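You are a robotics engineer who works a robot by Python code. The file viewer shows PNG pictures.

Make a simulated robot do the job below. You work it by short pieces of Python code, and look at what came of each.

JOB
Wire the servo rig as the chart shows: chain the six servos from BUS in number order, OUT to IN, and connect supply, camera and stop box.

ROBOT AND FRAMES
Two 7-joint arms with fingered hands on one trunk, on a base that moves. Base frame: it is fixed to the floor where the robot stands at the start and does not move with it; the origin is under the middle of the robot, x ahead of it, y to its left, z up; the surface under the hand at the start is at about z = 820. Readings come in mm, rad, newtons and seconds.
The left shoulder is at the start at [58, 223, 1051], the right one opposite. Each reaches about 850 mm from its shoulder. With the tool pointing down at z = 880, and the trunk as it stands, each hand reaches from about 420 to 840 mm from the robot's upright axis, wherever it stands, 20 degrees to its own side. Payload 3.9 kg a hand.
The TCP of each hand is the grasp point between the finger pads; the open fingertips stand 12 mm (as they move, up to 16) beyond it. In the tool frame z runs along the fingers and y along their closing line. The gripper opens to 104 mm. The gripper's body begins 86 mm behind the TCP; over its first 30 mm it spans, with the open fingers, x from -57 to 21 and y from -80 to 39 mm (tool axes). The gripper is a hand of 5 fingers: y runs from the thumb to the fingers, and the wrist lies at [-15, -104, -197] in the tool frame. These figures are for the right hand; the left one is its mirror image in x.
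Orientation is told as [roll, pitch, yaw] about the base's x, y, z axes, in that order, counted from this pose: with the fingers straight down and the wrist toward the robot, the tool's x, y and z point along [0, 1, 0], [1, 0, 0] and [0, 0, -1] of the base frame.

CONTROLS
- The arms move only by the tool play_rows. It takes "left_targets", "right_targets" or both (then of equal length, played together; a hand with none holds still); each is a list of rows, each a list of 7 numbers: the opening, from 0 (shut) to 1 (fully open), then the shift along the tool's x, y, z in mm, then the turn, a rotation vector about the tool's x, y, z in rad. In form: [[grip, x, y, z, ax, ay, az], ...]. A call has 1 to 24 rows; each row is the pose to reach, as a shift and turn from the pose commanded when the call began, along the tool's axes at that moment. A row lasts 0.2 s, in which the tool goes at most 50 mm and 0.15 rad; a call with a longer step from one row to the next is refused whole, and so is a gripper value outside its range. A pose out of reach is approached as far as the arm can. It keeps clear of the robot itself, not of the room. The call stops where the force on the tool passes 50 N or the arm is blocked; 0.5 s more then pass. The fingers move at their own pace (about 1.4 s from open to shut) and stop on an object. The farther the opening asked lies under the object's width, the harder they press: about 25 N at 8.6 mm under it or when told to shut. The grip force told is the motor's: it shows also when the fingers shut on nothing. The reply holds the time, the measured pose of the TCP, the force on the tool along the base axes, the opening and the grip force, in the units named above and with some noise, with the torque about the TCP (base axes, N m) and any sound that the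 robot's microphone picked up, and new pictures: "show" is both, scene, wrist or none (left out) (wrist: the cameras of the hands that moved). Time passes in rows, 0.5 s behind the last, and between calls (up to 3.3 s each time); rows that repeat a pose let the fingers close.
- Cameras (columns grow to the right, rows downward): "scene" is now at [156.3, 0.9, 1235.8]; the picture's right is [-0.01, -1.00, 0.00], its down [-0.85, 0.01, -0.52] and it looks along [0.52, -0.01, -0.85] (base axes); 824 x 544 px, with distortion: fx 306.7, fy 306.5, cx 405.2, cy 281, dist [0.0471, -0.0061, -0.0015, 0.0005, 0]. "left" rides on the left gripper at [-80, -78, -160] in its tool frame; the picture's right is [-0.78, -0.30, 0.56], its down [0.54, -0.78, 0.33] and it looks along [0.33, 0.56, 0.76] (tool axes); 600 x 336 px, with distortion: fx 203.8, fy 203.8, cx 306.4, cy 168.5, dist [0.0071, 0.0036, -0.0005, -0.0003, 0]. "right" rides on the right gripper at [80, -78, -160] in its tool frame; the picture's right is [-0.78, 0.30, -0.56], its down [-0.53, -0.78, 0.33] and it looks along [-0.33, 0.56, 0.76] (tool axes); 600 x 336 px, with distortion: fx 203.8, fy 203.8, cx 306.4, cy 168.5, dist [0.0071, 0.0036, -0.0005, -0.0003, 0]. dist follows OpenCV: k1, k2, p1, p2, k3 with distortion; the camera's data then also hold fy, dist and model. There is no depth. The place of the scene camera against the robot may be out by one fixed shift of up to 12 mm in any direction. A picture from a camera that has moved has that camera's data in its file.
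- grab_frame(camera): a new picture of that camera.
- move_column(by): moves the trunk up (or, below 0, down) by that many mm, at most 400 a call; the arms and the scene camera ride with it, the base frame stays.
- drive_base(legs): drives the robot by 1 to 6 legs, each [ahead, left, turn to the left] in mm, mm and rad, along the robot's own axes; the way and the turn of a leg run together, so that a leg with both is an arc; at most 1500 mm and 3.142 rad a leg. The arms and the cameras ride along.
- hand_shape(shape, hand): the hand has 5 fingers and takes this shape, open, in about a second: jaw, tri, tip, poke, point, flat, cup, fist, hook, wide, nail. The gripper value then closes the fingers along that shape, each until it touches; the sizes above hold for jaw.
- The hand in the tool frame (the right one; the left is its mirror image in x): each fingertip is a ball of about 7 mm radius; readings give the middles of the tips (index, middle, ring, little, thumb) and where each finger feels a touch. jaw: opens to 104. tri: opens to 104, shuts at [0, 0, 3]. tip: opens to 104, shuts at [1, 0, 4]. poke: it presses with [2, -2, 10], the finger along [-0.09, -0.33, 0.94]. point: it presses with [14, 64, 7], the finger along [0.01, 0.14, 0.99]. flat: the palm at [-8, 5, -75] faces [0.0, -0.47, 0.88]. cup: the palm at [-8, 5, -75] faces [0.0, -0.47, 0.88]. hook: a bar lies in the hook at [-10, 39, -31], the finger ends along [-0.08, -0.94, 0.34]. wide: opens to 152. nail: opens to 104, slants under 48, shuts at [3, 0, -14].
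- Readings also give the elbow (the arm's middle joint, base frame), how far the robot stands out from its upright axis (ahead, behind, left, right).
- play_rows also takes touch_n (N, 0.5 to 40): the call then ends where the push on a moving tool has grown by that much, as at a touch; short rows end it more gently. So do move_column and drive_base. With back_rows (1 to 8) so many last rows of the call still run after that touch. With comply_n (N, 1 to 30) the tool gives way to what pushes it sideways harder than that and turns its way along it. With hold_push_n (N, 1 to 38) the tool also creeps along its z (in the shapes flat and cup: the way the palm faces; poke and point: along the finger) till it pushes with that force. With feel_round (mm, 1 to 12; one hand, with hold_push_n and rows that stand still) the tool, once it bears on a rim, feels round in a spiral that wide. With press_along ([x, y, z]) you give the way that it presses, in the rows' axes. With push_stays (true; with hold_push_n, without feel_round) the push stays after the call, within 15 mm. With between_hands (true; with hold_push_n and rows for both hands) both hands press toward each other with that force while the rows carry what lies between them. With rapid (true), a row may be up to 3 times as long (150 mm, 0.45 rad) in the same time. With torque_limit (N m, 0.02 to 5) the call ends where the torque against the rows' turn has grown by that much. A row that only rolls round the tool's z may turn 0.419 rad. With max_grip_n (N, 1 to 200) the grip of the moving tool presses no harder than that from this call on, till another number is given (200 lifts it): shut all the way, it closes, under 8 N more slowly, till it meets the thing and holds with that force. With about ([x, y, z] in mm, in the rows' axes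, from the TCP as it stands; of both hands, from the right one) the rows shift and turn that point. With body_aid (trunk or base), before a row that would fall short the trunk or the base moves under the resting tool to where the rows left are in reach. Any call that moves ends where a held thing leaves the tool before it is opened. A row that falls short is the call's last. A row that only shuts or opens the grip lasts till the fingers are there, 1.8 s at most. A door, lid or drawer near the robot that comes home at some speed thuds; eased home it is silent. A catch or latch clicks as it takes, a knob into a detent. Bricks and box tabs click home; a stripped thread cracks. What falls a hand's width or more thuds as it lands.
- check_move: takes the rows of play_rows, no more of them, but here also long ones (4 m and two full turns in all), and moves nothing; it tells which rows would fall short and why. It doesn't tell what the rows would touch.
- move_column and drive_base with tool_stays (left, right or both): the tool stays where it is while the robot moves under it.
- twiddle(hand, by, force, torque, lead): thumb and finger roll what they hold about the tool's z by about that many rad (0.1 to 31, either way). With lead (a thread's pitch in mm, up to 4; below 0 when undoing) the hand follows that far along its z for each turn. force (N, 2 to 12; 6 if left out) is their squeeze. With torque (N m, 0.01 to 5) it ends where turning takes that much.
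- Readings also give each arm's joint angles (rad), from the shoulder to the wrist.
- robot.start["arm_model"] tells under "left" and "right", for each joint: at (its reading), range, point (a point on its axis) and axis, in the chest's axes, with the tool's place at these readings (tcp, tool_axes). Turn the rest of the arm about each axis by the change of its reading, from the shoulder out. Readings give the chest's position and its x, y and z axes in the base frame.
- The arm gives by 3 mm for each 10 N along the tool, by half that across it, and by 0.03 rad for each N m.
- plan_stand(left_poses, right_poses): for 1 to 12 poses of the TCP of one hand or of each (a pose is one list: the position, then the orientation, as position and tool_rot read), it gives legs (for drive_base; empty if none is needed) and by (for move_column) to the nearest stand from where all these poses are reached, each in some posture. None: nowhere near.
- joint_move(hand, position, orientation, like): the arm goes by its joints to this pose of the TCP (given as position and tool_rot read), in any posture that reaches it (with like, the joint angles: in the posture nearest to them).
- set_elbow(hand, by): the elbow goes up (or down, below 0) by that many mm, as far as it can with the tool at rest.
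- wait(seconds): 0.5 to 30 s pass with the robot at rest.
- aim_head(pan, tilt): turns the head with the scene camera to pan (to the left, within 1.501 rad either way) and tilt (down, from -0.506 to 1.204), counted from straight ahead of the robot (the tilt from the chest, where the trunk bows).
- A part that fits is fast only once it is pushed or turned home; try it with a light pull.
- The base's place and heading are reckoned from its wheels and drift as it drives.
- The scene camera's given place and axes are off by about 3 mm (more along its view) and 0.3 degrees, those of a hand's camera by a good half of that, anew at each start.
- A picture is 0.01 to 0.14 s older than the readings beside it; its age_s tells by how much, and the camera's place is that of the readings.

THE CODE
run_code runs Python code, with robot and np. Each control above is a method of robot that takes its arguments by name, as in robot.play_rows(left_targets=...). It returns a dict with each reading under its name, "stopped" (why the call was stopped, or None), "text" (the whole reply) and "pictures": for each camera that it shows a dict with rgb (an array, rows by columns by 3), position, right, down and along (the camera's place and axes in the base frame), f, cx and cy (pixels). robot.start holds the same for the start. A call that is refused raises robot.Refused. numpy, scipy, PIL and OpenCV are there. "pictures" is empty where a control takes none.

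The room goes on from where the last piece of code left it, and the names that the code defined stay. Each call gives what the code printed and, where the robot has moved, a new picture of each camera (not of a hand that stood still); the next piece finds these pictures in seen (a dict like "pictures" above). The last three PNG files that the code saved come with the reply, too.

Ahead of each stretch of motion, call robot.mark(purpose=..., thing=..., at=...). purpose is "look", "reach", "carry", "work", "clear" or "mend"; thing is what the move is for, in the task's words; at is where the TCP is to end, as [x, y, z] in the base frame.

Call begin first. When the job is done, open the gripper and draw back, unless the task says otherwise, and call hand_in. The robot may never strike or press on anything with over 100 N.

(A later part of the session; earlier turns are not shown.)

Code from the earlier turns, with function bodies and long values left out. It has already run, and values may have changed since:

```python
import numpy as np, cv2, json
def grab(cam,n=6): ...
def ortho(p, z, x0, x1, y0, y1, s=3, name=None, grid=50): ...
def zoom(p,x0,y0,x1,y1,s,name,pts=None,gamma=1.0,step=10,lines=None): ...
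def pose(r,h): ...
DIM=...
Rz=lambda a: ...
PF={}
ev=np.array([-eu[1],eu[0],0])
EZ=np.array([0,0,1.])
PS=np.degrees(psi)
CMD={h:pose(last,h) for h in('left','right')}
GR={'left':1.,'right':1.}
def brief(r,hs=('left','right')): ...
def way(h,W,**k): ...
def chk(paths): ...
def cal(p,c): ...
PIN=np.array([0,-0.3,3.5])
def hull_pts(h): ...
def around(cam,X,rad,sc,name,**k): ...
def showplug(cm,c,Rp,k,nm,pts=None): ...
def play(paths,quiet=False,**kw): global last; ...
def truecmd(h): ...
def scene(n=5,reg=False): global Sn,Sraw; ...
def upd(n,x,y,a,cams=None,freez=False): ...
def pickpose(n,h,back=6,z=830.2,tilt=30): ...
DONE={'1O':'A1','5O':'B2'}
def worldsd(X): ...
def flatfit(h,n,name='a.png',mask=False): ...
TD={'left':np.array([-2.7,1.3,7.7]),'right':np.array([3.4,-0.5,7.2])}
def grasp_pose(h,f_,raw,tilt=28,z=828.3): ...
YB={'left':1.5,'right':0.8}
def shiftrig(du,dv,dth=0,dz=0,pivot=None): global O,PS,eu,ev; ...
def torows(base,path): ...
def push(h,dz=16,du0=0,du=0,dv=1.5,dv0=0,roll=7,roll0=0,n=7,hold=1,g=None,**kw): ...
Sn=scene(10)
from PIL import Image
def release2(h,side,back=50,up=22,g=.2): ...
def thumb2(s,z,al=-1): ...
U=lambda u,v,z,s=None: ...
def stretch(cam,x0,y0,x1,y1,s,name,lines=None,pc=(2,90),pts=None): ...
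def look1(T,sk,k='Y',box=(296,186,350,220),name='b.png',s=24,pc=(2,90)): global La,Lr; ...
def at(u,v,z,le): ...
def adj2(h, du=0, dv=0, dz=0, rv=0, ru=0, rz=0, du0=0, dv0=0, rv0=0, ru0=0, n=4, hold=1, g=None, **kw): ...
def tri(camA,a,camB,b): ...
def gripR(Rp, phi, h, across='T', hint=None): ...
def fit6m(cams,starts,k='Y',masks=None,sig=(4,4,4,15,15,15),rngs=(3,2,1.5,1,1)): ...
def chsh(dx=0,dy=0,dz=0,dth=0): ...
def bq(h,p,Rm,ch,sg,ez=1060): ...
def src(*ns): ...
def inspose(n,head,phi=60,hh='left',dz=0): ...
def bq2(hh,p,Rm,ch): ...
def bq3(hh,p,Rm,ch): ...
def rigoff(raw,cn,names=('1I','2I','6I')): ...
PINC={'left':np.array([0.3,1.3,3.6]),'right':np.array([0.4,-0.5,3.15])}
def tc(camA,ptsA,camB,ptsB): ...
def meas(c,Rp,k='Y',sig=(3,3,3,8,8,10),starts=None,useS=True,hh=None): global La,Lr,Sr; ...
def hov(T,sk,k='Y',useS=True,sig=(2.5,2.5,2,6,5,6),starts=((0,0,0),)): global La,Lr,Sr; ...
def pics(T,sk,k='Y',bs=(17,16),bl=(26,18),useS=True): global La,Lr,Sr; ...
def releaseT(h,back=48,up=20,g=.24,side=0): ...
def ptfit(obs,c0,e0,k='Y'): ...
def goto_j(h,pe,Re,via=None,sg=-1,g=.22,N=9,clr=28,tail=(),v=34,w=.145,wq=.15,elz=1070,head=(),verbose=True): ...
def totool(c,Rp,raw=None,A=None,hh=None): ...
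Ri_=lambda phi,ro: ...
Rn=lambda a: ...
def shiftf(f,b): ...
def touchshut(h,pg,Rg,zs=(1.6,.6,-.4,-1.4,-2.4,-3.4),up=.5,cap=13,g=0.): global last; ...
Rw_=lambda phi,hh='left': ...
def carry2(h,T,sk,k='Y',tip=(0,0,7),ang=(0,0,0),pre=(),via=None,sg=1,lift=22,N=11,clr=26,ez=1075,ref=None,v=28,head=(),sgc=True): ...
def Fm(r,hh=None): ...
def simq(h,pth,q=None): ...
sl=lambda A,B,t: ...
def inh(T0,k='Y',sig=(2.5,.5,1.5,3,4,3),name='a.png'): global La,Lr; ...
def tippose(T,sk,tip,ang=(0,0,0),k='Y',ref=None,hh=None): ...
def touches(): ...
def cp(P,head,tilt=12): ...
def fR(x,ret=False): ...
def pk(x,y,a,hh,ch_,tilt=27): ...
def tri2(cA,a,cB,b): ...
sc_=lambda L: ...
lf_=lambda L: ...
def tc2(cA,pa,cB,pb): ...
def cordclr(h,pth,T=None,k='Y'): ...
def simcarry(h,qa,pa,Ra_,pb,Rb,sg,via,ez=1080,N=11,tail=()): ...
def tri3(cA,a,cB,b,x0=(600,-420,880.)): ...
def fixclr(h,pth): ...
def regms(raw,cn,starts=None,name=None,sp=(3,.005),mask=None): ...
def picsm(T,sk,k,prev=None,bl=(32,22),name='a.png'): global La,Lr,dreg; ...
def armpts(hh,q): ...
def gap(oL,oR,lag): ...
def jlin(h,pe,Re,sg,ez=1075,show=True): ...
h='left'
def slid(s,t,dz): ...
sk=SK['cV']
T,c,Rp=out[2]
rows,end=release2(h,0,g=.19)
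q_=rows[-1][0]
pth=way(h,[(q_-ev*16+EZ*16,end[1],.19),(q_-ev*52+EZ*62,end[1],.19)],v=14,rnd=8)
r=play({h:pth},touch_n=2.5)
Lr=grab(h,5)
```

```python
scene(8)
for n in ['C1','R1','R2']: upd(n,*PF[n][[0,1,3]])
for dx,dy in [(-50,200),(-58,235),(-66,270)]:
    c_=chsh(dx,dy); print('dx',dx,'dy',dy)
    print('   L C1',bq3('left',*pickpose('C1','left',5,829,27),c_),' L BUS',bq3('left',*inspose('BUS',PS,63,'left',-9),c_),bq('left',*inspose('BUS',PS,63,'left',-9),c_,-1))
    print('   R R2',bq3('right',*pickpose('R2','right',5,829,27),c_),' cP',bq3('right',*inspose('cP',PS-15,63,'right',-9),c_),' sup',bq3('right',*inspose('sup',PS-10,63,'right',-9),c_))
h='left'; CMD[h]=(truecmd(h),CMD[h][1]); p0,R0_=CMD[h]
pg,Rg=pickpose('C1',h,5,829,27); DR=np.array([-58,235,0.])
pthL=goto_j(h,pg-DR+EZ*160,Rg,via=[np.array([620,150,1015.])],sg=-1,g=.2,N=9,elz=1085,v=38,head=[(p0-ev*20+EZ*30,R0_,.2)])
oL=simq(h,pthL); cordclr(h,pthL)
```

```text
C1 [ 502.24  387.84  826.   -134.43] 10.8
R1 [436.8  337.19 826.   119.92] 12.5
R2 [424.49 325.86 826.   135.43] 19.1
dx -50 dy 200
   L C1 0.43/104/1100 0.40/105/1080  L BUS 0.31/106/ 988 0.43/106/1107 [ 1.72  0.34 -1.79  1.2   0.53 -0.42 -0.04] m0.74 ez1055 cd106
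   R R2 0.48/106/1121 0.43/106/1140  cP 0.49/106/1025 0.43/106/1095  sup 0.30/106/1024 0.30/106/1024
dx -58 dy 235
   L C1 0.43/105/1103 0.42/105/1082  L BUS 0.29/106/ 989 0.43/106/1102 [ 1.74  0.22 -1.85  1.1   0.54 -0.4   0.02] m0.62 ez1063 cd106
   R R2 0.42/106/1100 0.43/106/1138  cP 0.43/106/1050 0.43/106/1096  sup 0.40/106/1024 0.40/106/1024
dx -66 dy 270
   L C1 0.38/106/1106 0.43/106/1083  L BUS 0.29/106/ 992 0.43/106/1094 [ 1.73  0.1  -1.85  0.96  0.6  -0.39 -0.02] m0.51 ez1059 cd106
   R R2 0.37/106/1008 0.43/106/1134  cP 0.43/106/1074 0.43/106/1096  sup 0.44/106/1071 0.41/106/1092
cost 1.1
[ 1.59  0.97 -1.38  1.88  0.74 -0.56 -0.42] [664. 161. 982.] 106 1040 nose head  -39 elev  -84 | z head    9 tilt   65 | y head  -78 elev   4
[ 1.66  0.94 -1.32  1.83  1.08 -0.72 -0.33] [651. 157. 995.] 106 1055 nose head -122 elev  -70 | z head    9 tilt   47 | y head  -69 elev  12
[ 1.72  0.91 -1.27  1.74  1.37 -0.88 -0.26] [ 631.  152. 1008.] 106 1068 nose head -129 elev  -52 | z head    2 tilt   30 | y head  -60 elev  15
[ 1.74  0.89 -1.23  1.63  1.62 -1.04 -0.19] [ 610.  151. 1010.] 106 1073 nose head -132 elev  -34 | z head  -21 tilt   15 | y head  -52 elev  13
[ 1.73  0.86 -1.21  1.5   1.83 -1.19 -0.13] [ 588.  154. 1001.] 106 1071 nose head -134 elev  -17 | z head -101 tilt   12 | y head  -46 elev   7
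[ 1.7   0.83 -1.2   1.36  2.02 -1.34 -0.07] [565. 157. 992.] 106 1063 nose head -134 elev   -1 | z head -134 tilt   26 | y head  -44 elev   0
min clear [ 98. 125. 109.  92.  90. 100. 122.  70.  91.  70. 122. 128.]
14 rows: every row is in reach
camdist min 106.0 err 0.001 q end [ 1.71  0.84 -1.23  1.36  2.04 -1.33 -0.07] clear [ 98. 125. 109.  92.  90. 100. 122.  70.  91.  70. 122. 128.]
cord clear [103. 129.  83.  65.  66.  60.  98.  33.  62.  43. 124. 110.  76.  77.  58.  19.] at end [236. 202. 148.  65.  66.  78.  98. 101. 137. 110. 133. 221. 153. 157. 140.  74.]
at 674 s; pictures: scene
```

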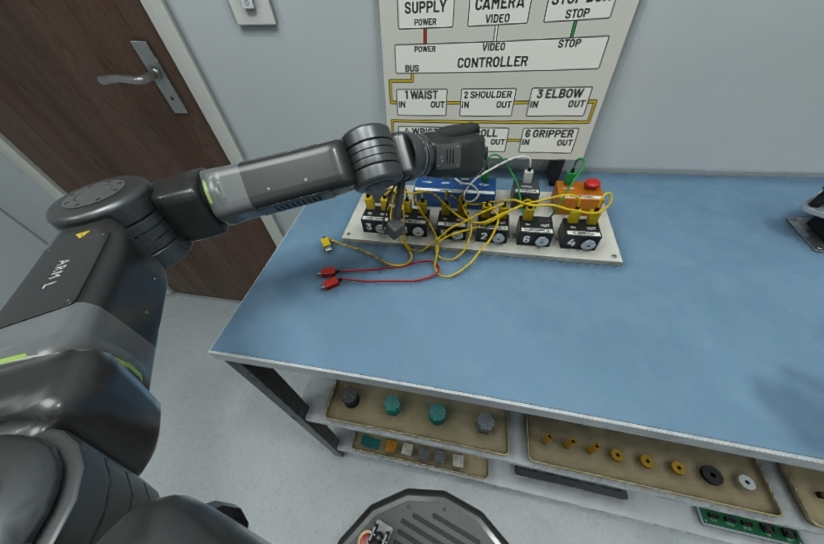

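```python
robot.mark(purpose='reach',thing='yellow lead plug for BUS',at=[float(x) for x in pg])
r=play({h:pthL}); print(r.get('heard'))
r=robot.drive_base(legs=[[-60,243,0]]); last=r
print(r['stopped'],r['robot x, y, heading'])
for hh in('left','right'):
    CMD[hh]=pose(r,hh); CMD[hh]=(truecmd(hh),CMD[hh][1]); print(hh,CMD[hh][0],pose(r,hh)[0],r[hh+'_joint angles'])
scene(12); Sr=rigoff(Sraw,'scene',names=('3I','2I','4O','BUS'))
Lr=grab('left',8); La=rigoff(Lr,'left',names=('3I','2I','4O','BUS'))
zoom(Sn,420,150,720,320,4.4,'a.png',gamma=.8)
```

```text
t 677.4 stopped None
  left [564.3 157.4 992.8] dcmd [-0.77  0.06  0.68] drot [-0.32  0.15 -0.21] F [0.2, -0.3, -0.2] T [-0.01, 0.03, 0.02] w 19.3 gf 0.1 q [ 1.74  0.84 -1.26  1.37  2.06 -1.32 -0.07] 
    tips [0.0, 16.4, 3.8] [0.9, -18.3, 3.3]
   left joints allow a turn about the tool's z of [1.047, -2.618]
None
None [-42.6, 222.0, -0.004]
left [506.96 401.14 992.58] [507.1 400.  991.9] [1.74, 0.843, -1.26, 1.372, 2.065, -1.319, -0.073]
right [ 431.76  -86.63 1029.75] [ 431.9  -87.2 1029.5] [1.772, 1.325, -1.319, 1.559, -0.532, 1.471, 0.784]
register scene N 333 med 0.189 shift(u,v,z) [-3.47 -1.42  0.88] turn mrad [ 1.75  0.06 -1.55]
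scene rig seen displaced by [[2.7, 0.8, -1.7], [2.7, 1.2, -1.7], [2.7, 1.5, -1.7], [2.6, 1.1, -1.9]] 
register left N 105 med 0.11199999999999999 shift(u,v,z) [-4.3   1.17  2.51] turn mrad [-4.5  -0.15 -7.16]
left rig seen displaced by [[3.5, 1.4, -2.1], [3.5, 3.0, -2.1], [3.5, 4.3, -2.1], [2.7, 2.3, -1.6]] ('tag-reading (rig axes)', array([-0.06,  0.48, -0.49]))
at 680 s; pictures: scene, right, left, a.png
```

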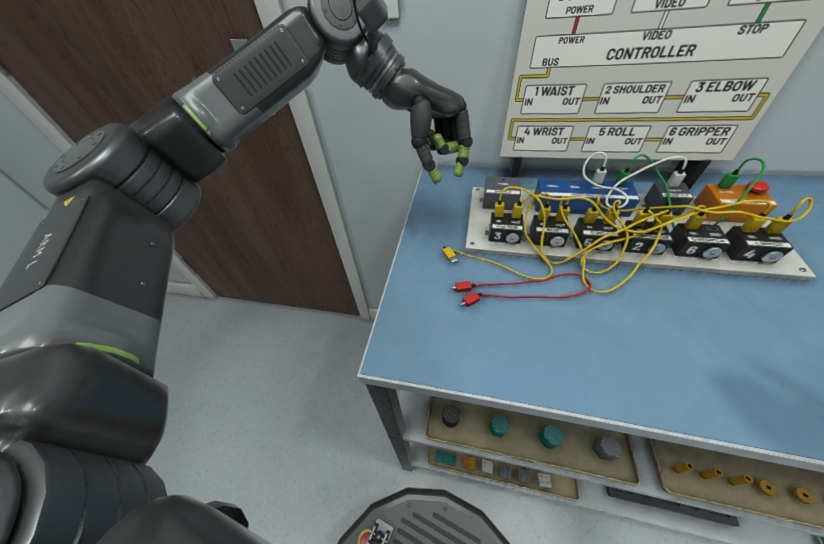

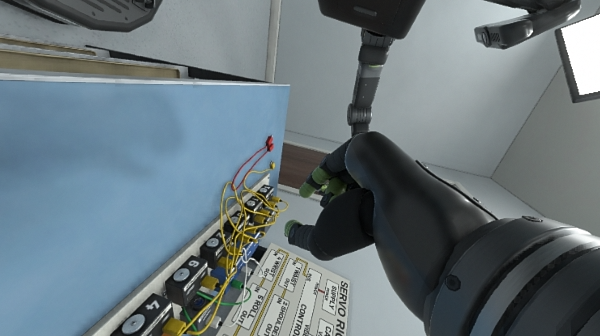

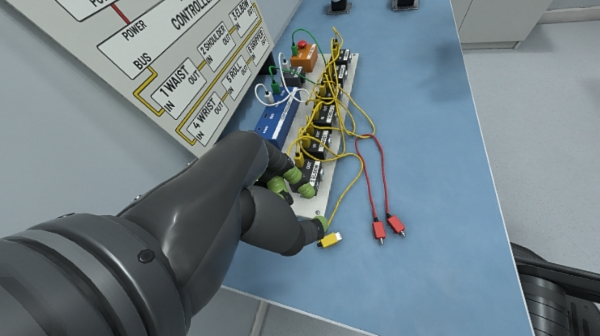

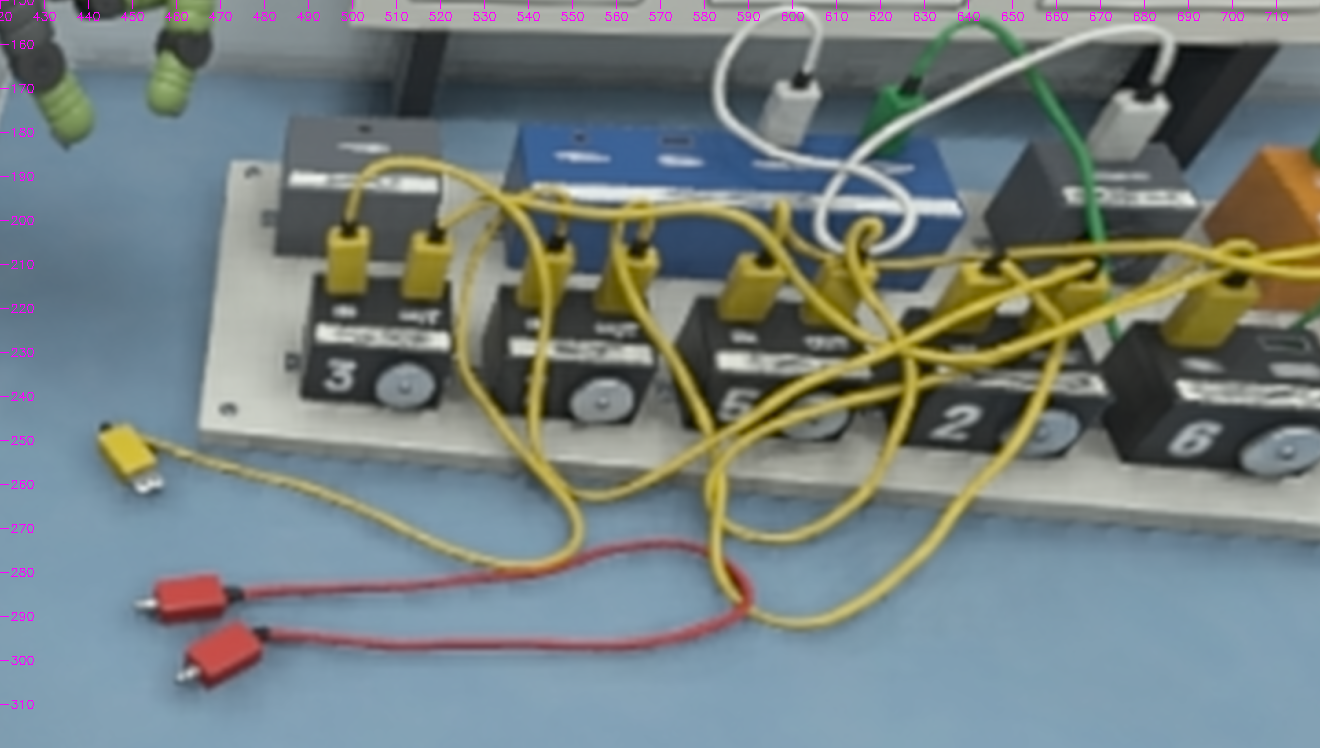

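```python
shiftrig(2.5,1.1,0.15)
La=cal(Lr,'left')
for n in ['C1','R1','R2']: upd(n,*PF[n][[0,1,3]],cams=[Sn]); upd(n,*PF[n][[0,1,3]],cams=[La])
f_=PF['C1']
ortho(Sn,823,460,560,320,440,s=8,name='a.png',grid=20); ortho(La,823,460,560,320,440,s=8,name='b.png',grid=20)
showplug(La,f_[:3],Rz(np.radians(f_[3])),'Y','c.png')
```

```text
C1 [ 502.89  385.64  826.   -131.8 ] 11.0
C1 [ 504.82  387.87  826.   -131.38] 11.3
R1 [437.75 335.78 826.   121.37] 11.9
R1 [439.61 337.21 826.   121.2 ] 7.2
R2 [427.28 322.79 826.   131.69] 29.6
R2 [424.83 321.77 826.   131.51] 34.6
at 680 s; pictures: a.png, b.png, c.png
```

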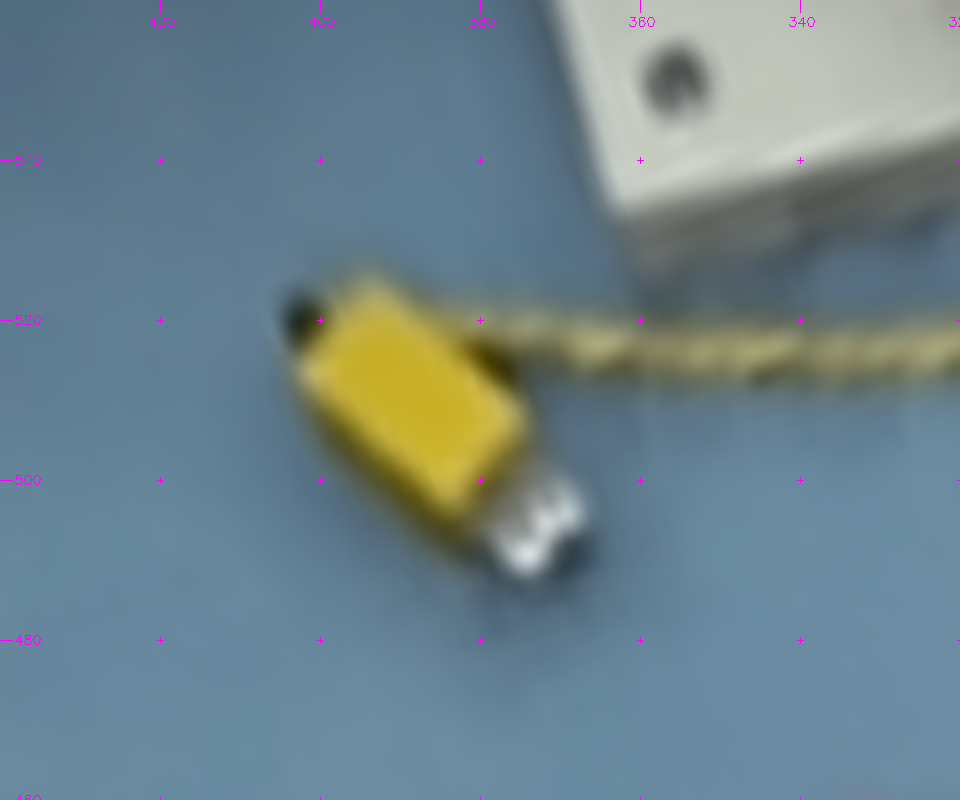

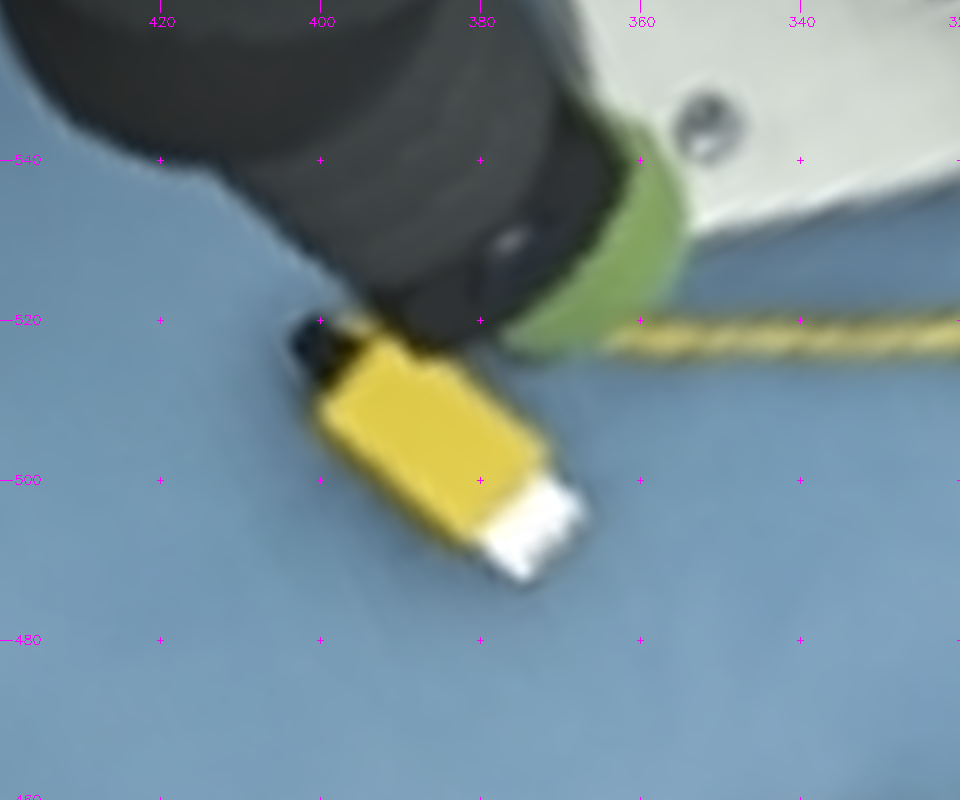

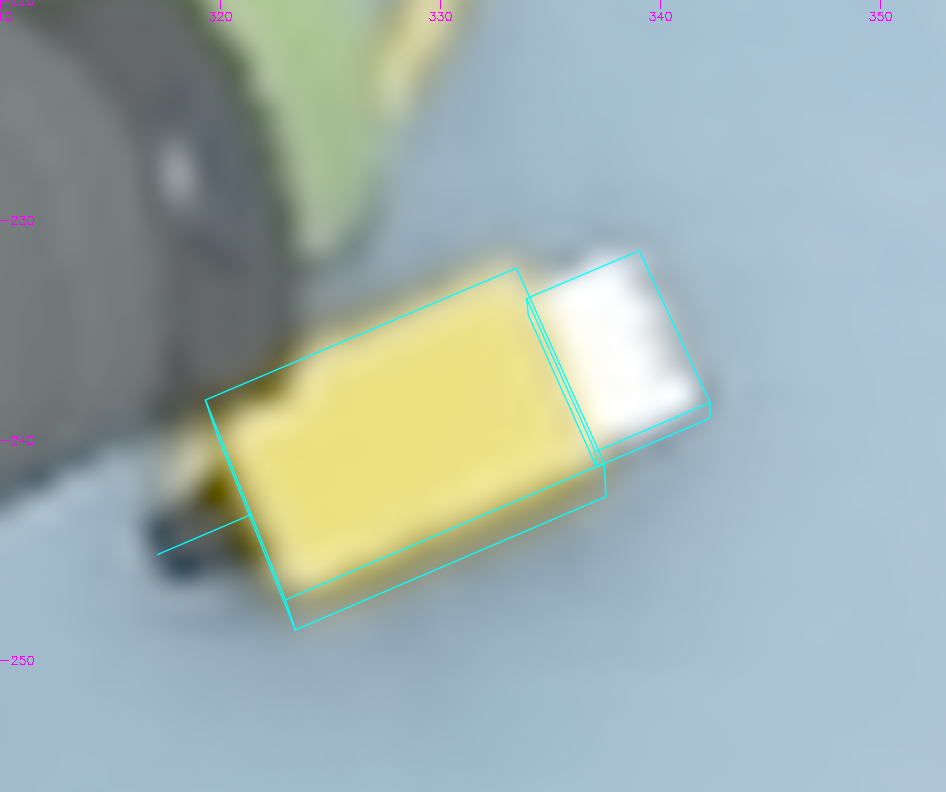

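```python
scene(8)
Image.fromarray(cv2.resize(Sn['rgb'],None,fx=1.7,fy=1.7,interpolation=cv2.INTER_CUBIC)).save('a.png')
ortho(Sn,826,380,600,260,480,s=4,name='b.png',grid=20)
Lr=grab('left',6); La=cal(Lr,'left')
Image.fromarray(cv2.resize(La['rgb'],None,fx=2.2,fy=2.2,interpolation=cv2.INTER_CUBIC)).save('c.png')
print(PF['C1'],PF['R1'],PF['R2'],DIM['Y'],DIM['R'],PIN,PINC,TD,YB)
```

```text
[ 504.82  387.87  826.   -131.38] [439.61 337.21 826.   121.2 ] [424.83 321.77 826.   131.51] {'L': 25.1, 'W': 15.2, 'H': 10, 'nl': 9.2, 'nw': 12, 'nh': 4.5, 'bl': 7, 'skipnose': False} {'L': 25.1, 'W': 15.2, 'H': 10, 'nl': 9.5, 'nw': 5.5, 'nh': 5.5, 'bl': 7, 'skipnose': False} [ 0.  -0.3  3.5] {'left': array([0.3, 1.3, 3.6]), 'right': array([ 0.4 , -0.5 ,  3.15])} {'left': array([-2.7,  1.3,  7.7]), 'right': array([ 3.4, -0.5,  7.2])} {'left': 1.3, 'right': 0.8}
at 680 s; pictures: a.png, b.png, c.png
```

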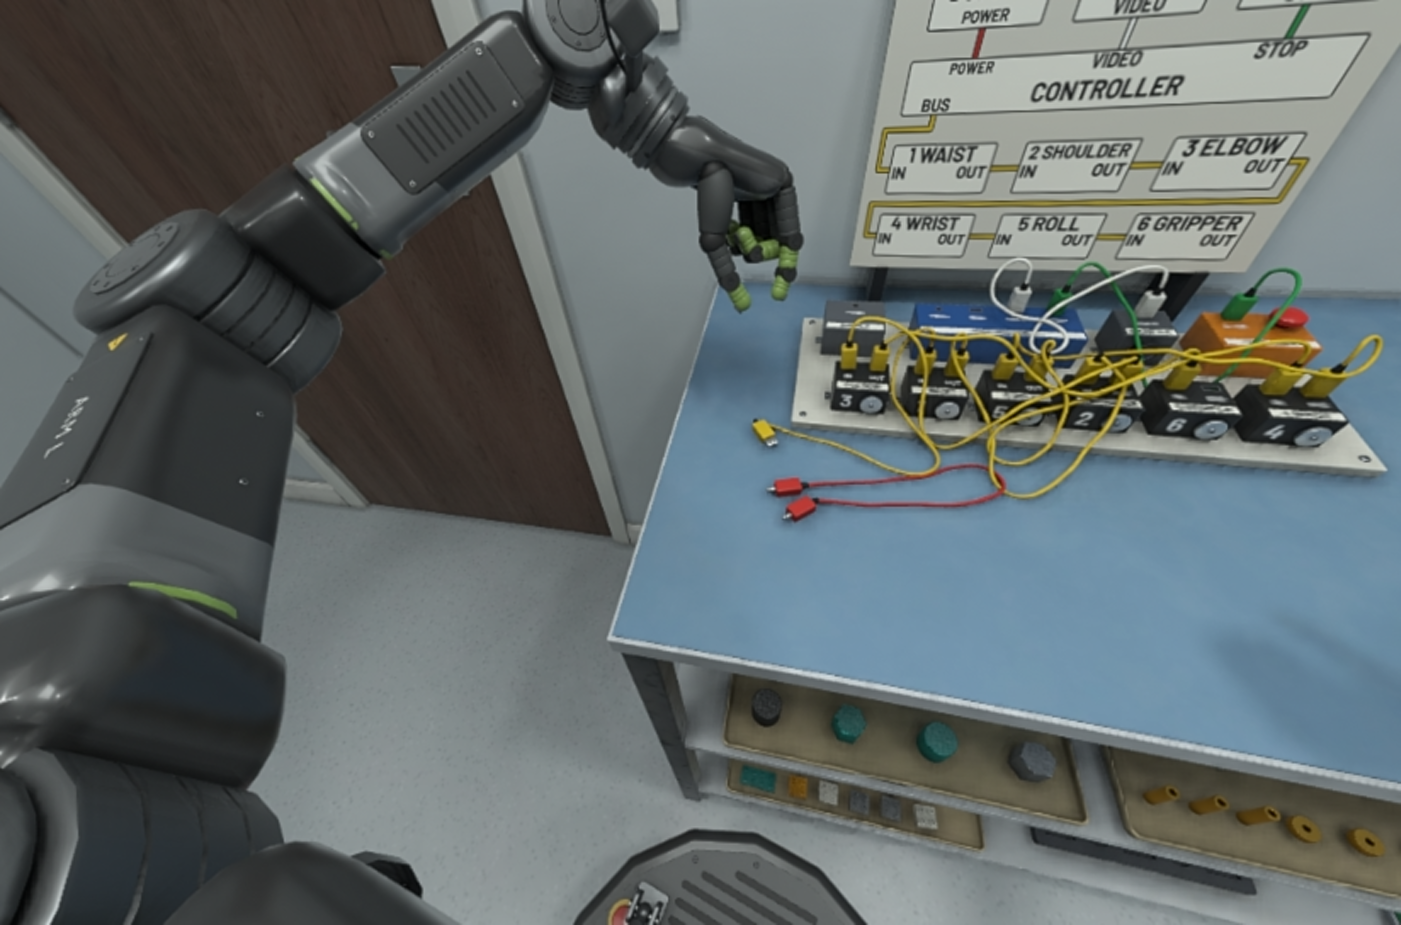

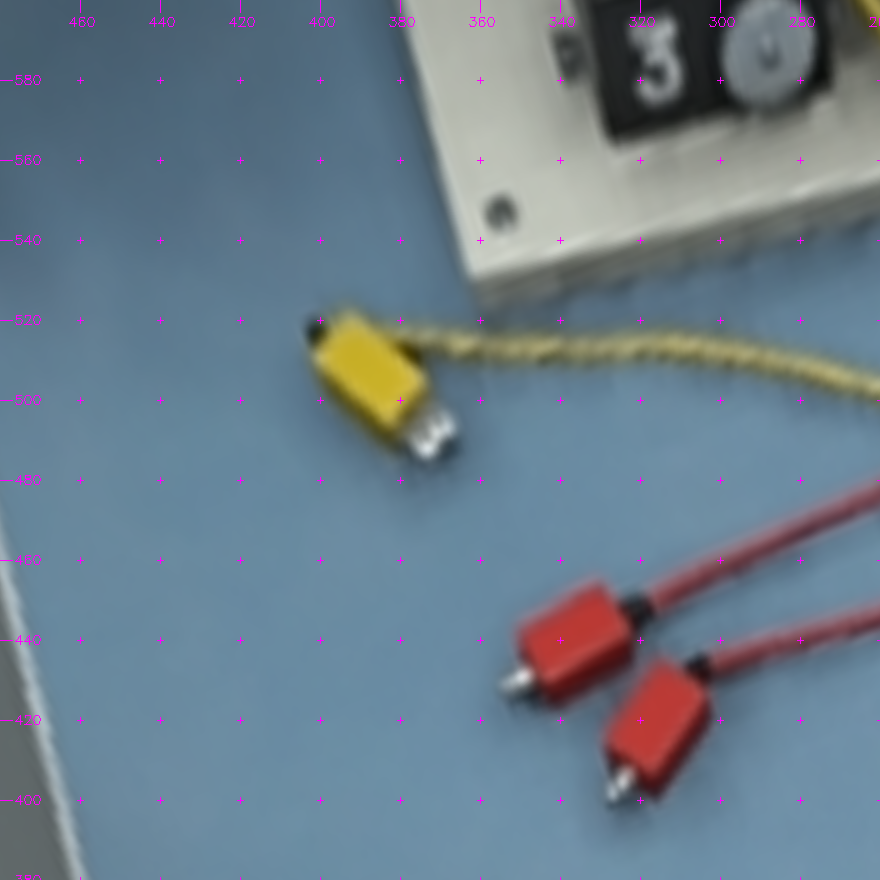

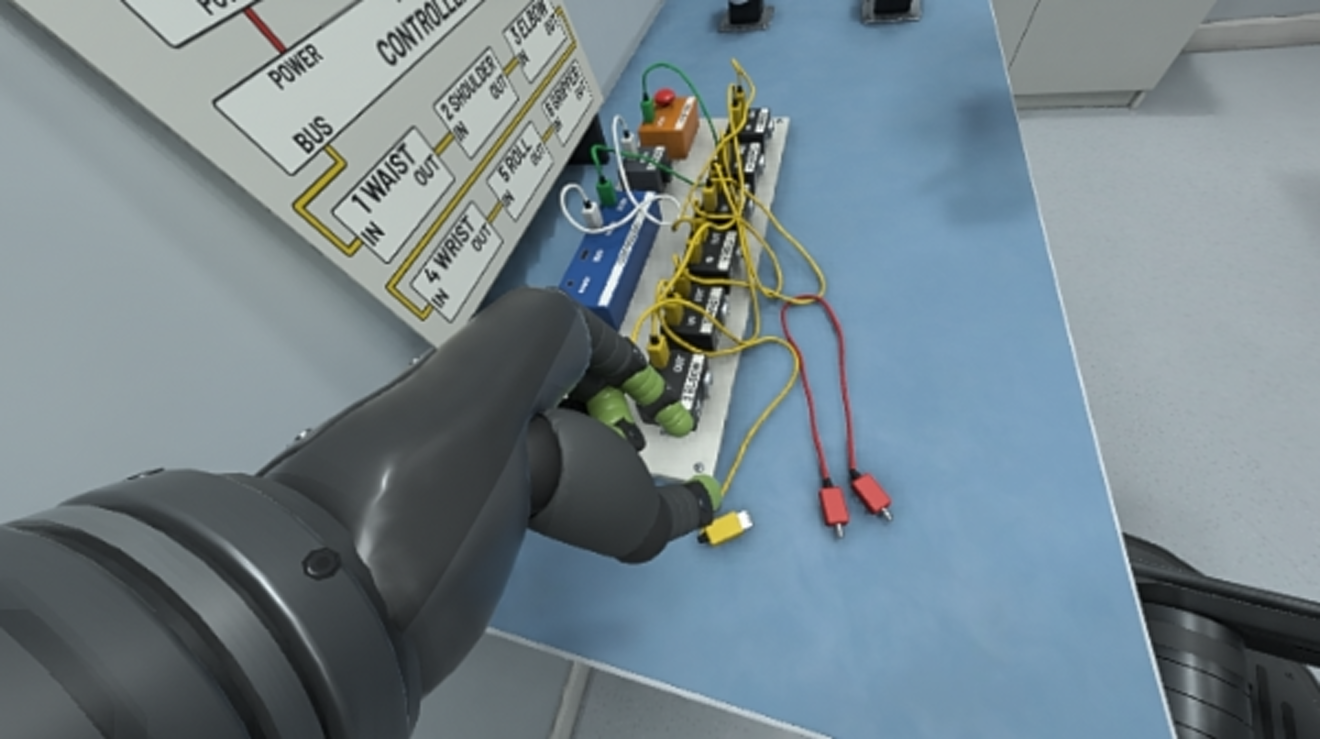

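```python
h='left'
pg,Rg=pickpose('C1',h,back=-19,z=843,tilt=27)
Hh,rr=hull_pts(h)
print(pg,(worldsd(pg-EZ*15+Hh@Rg.T)-rr).round())
CMD[h]=(truecmd(h),CMD[h][1])
pth=way(h,[(pg+EZ*30,Rg,.21),(pg,Rg,.21)],v=32,w=.12,rnd=10)
print(len(pth)); print(chk({h:pth}) if False else robot.check_move(left_targets=torows(CMD[h],pth))['text'][:300])
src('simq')
```

```text
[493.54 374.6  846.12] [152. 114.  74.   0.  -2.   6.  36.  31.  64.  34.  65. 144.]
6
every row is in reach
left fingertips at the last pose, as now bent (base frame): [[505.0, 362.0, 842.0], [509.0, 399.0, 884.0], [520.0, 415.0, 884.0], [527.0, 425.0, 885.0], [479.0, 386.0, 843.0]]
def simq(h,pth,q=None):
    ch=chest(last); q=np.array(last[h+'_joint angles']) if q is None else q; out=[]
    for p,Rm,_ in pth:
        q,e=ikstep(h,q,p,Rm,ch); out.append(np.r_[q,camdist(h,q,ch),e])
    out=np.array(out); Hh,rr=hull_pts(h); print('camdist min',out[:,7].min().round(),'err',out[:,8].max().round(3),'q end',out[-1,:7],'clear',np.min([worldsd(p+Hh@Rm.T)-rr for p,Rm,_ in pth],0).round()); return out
at 680 s; pictures: scene
```

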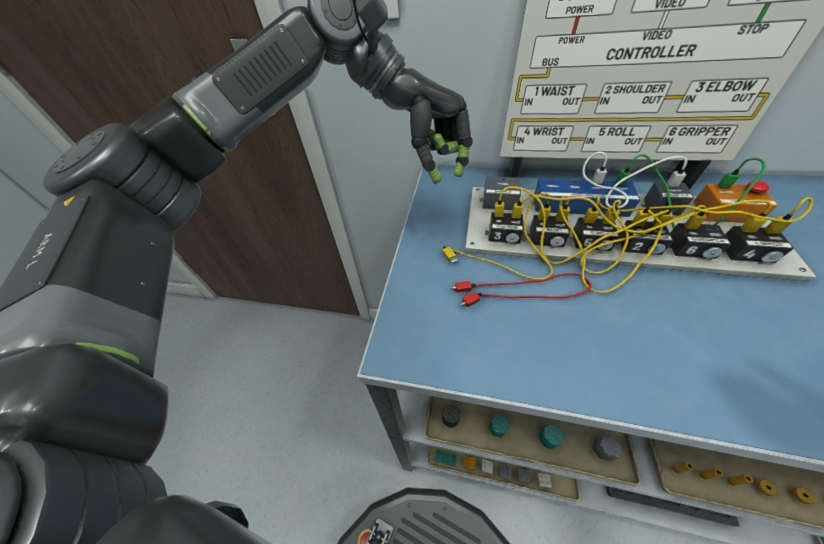

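```python
simq(h,pth)
robot.mark(purpose='reach',thing='free plug of the yellow lead from servo 1 IN',at=[float(x) for x in pg])
play({h:pth})
f_,T,raw=flatfit(h,'C1',mask=True)
La=cal(raw,h)
around(La,f_[:3],60,7,'b.png',gamma=.7)
scene(6); ortho(Sn,823,460,560,330,430,s=8,name='c.png',grid=10)
print(last['text'][-900:])
```

```text
camdist min 106.0 err 0.001 q end [ 1.46  0.89 -1.32  1.54  1.92 -1.   -0.08] clear [167. 129.  89.  15.  13.  21.  51.  38.  70.  49.  80. 159.]
t 681.8 stopped None
  left [494.  374.5 845.5] dcmd [ 0.46 -0.1  -0.62] drot [ 0.    0.15 -0.22] F [-0.8, 0.1, -0.3] T [0.02, 0.02, -0.01] w 21.4 gf 0.1 q [ 1.47  0.89 -1.33  1.54  1.93 -1.   -0.08] 
    tips [0.0, 17.4, 3.9] [-0.5, -18.1, 3.4]
   left joints allow a turn about the tool's z of [1.396, -2.967]
C1 hand cam [ 503.77  386.84  826.   -132.64] 5.0 was [ 504.82  387.87  826.   -131.38] tag-reading [-0.14 -0.87  0.06]
T [23.55 -1.37  9.95] yaw -0.9
.4]]
left_joint angles: [1.471, 0.885, -1.33, 1.536, 1.93, -1.004, -0.082]
left_elbow: [229.1, 682.2, 1009.6]
right_position: [431.9, -87.1, 1029.6]
right_tool_rot: [-0.962, 0.005, 2.36]
right_force: [0.3, 0.6, 0.9]
right_ft_torque: [0.02, -0.01, -0.01]
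right_gripper_width: 22.3
right_grip_force: 0.1
right_shape: tip
right_fingertips: [[-0.1, 20.7, 4.4], [-9.3, -3.7, -47.3], [-25.6, -7.3, -55.0], [-35.8, -8.3, -61.4], [0.5, -21.0, 2.8]]
right_joint angles: [1.77, 1.325, -1.319, 1.557, -0.532, 1.47, 0.782]
right_elbow: [109.8, -315.9, 1068.7]
left joints allow a turn about the tool's z of: [1.396, -2.967]
trunk travel left (down, up): [-183.0, 209.0]
robot x, y, heading: [-42.6, 222.0, -0.004]
stands out: [617.0, 421.0, 536.0, 596.0]
chest position: [-28.1, 219.6, 1065.8]
chest axes: [[0.9878, 0.0007, -0.156], [-0.0006, 1.0, 0.0006], [0.156, -0.0005, 0.9878]]
head pan, tilt: [0.449, 0.74]
at 682 s; pictures: scene, left, a.png, b.png, c.png
```

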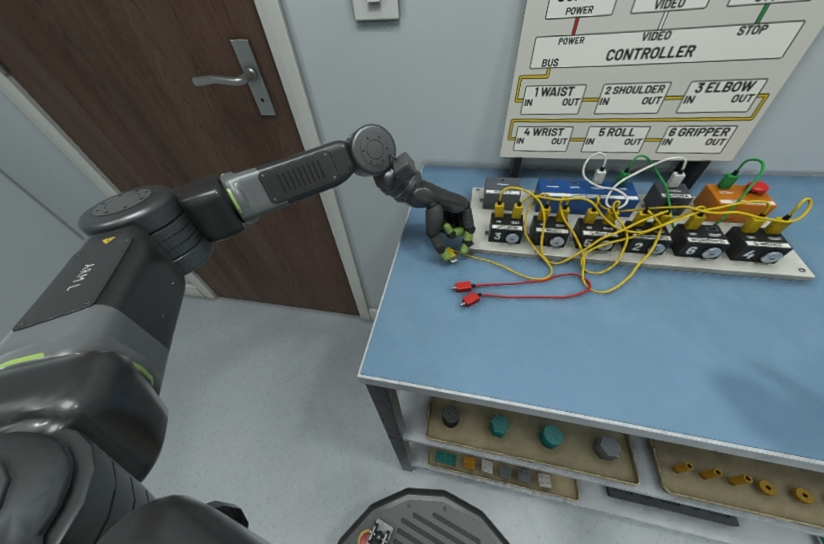

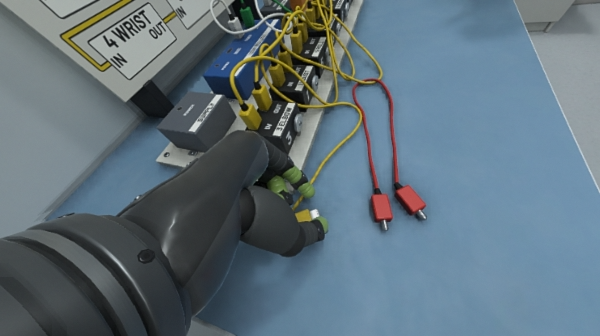

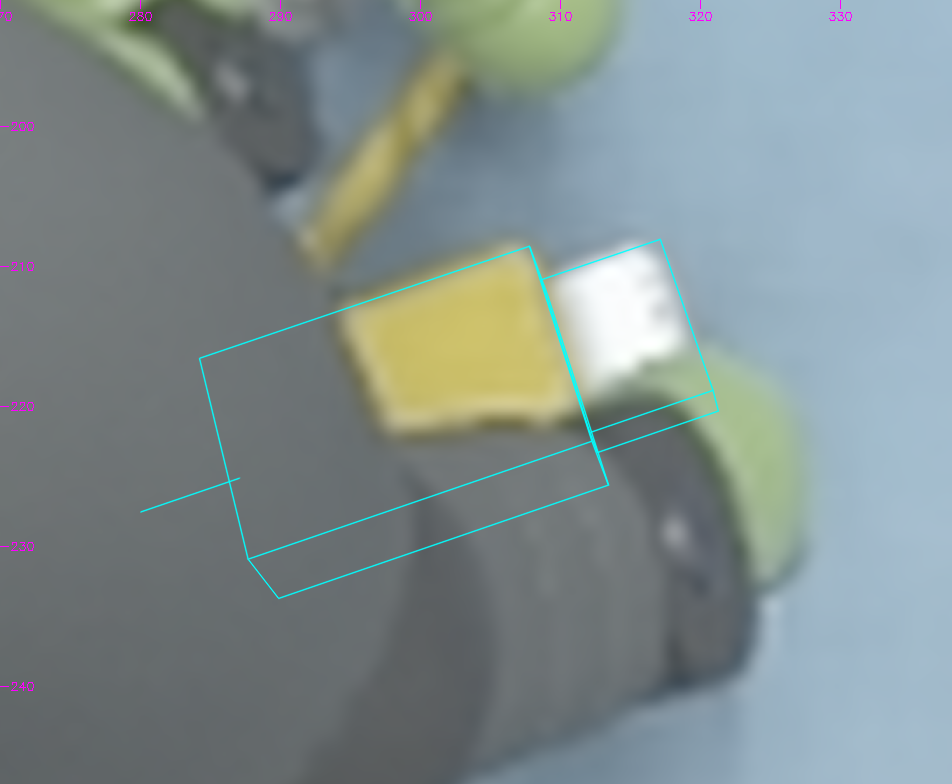

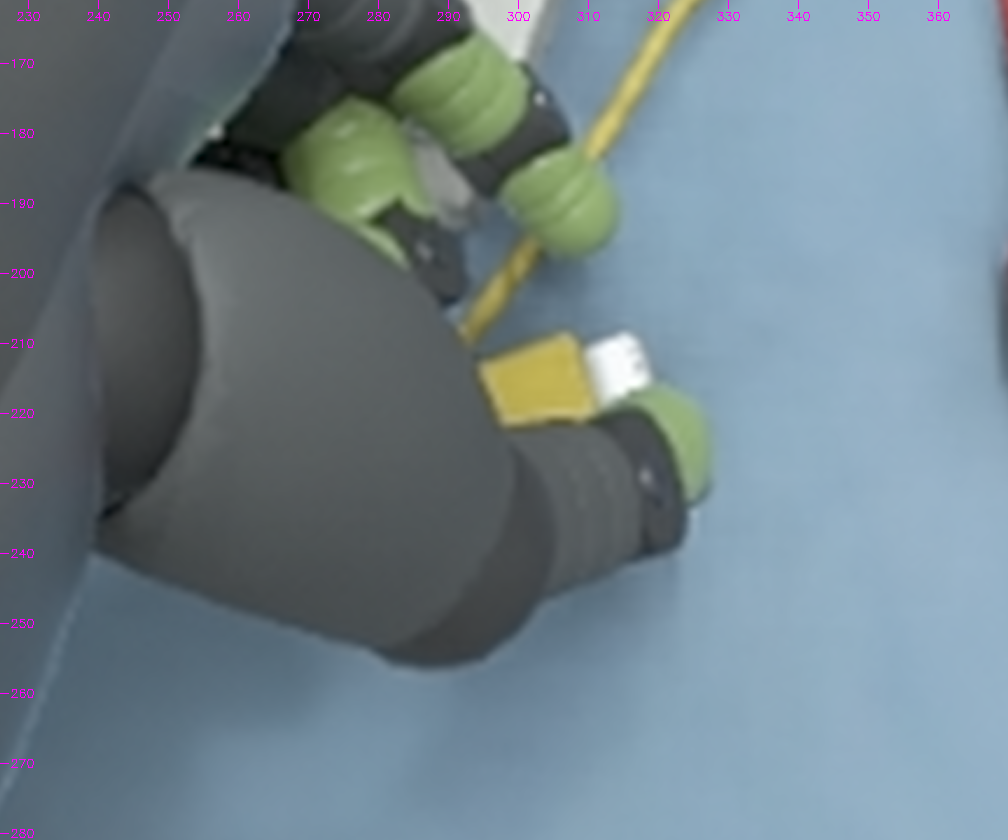

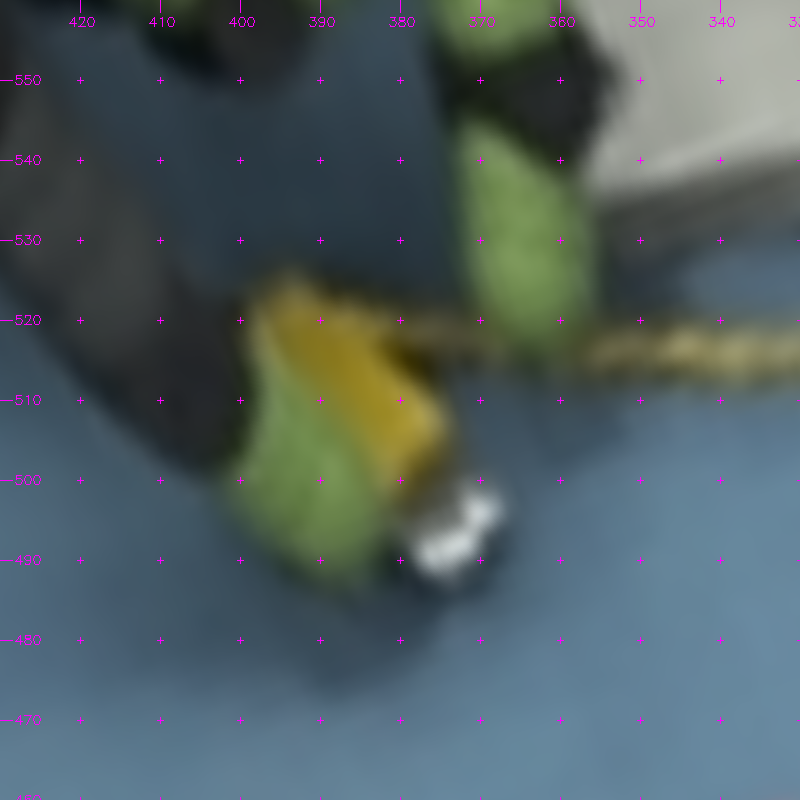

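```python
pg,Rg=grasp_pose(h,f_,raw,27,828); d=Rz(np.radians(f_[3]))[:,0]; g0=GR[h]
p1=pg+d*23
play({h:way(h,[(p1+EZ*2.6,Rg,g0)],v=9,w=.08)},quiet=True)
rows=[(p1+EZ*z,Rg,g0) for z in(1.6,.6,-.4,-1.4,-2.4,-3.4)]; pe=p1+EZ*(-3.4+1.1)
back=[(pe-d*s,Rg,g0) for s in (1,5,10,15,20,23.5)]
r=robot.play_rows(left_targets=torows(CMD[h],rows+back),touch_n=1.8,back_rows=6,max_grip_n=12); last=r
CMD[h]=(pose(r,h)[0],Rg); CMD[h]=(truecmd(h),Rg); brief(r,(h,)); print('pinch z by reading',(pose(r,h)[0]+pose(r,h)[1]@PIN)[2])
PF['C1']=f_.copy()
f2,T,raw2=flatfit(h,'C1',mask=True)
La=cal(raw2,h); around(La,f2[:3],50,8,'b.png',gamma=.7)
scene(6); ortho(Sn,823,460,560,330,430,s=8,name='c.png',grid=10)
```

```text
t 685.4 stopped None
  left [507.2 393.4 834.1] dcmd [ 0.21 -0.3   0.38] drot [0.02 0.39 0.16] F [-0.5, 0.6, 0.8] T [0.01, 0.0, -0.03] w 21.3 gf 0.1 q [ 1.44  0.87 -1.31  1.44  1.96 -1.04 -0.18] 
    tips [0.0, 17.4, 3.9] [-0.5, -18.1, 3.4]
   left joints allow a turn about the tool's z of [1.222, -2.967]
   a touch in row 3; it went on from row 7 
pinch z by reading 830.988700371282
C1 hand cam [ 508.08  392.57  826.   -138.07] 19.7 was [ 503.77  386.84  826.   -132.64] tag-reading [ 1.04 -1.23 -0.99]
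T [ 3.41 -0.36  6.24] yaw -5.9
at 685 s; pictures: scene, left, a.png, b.png, c.png
```

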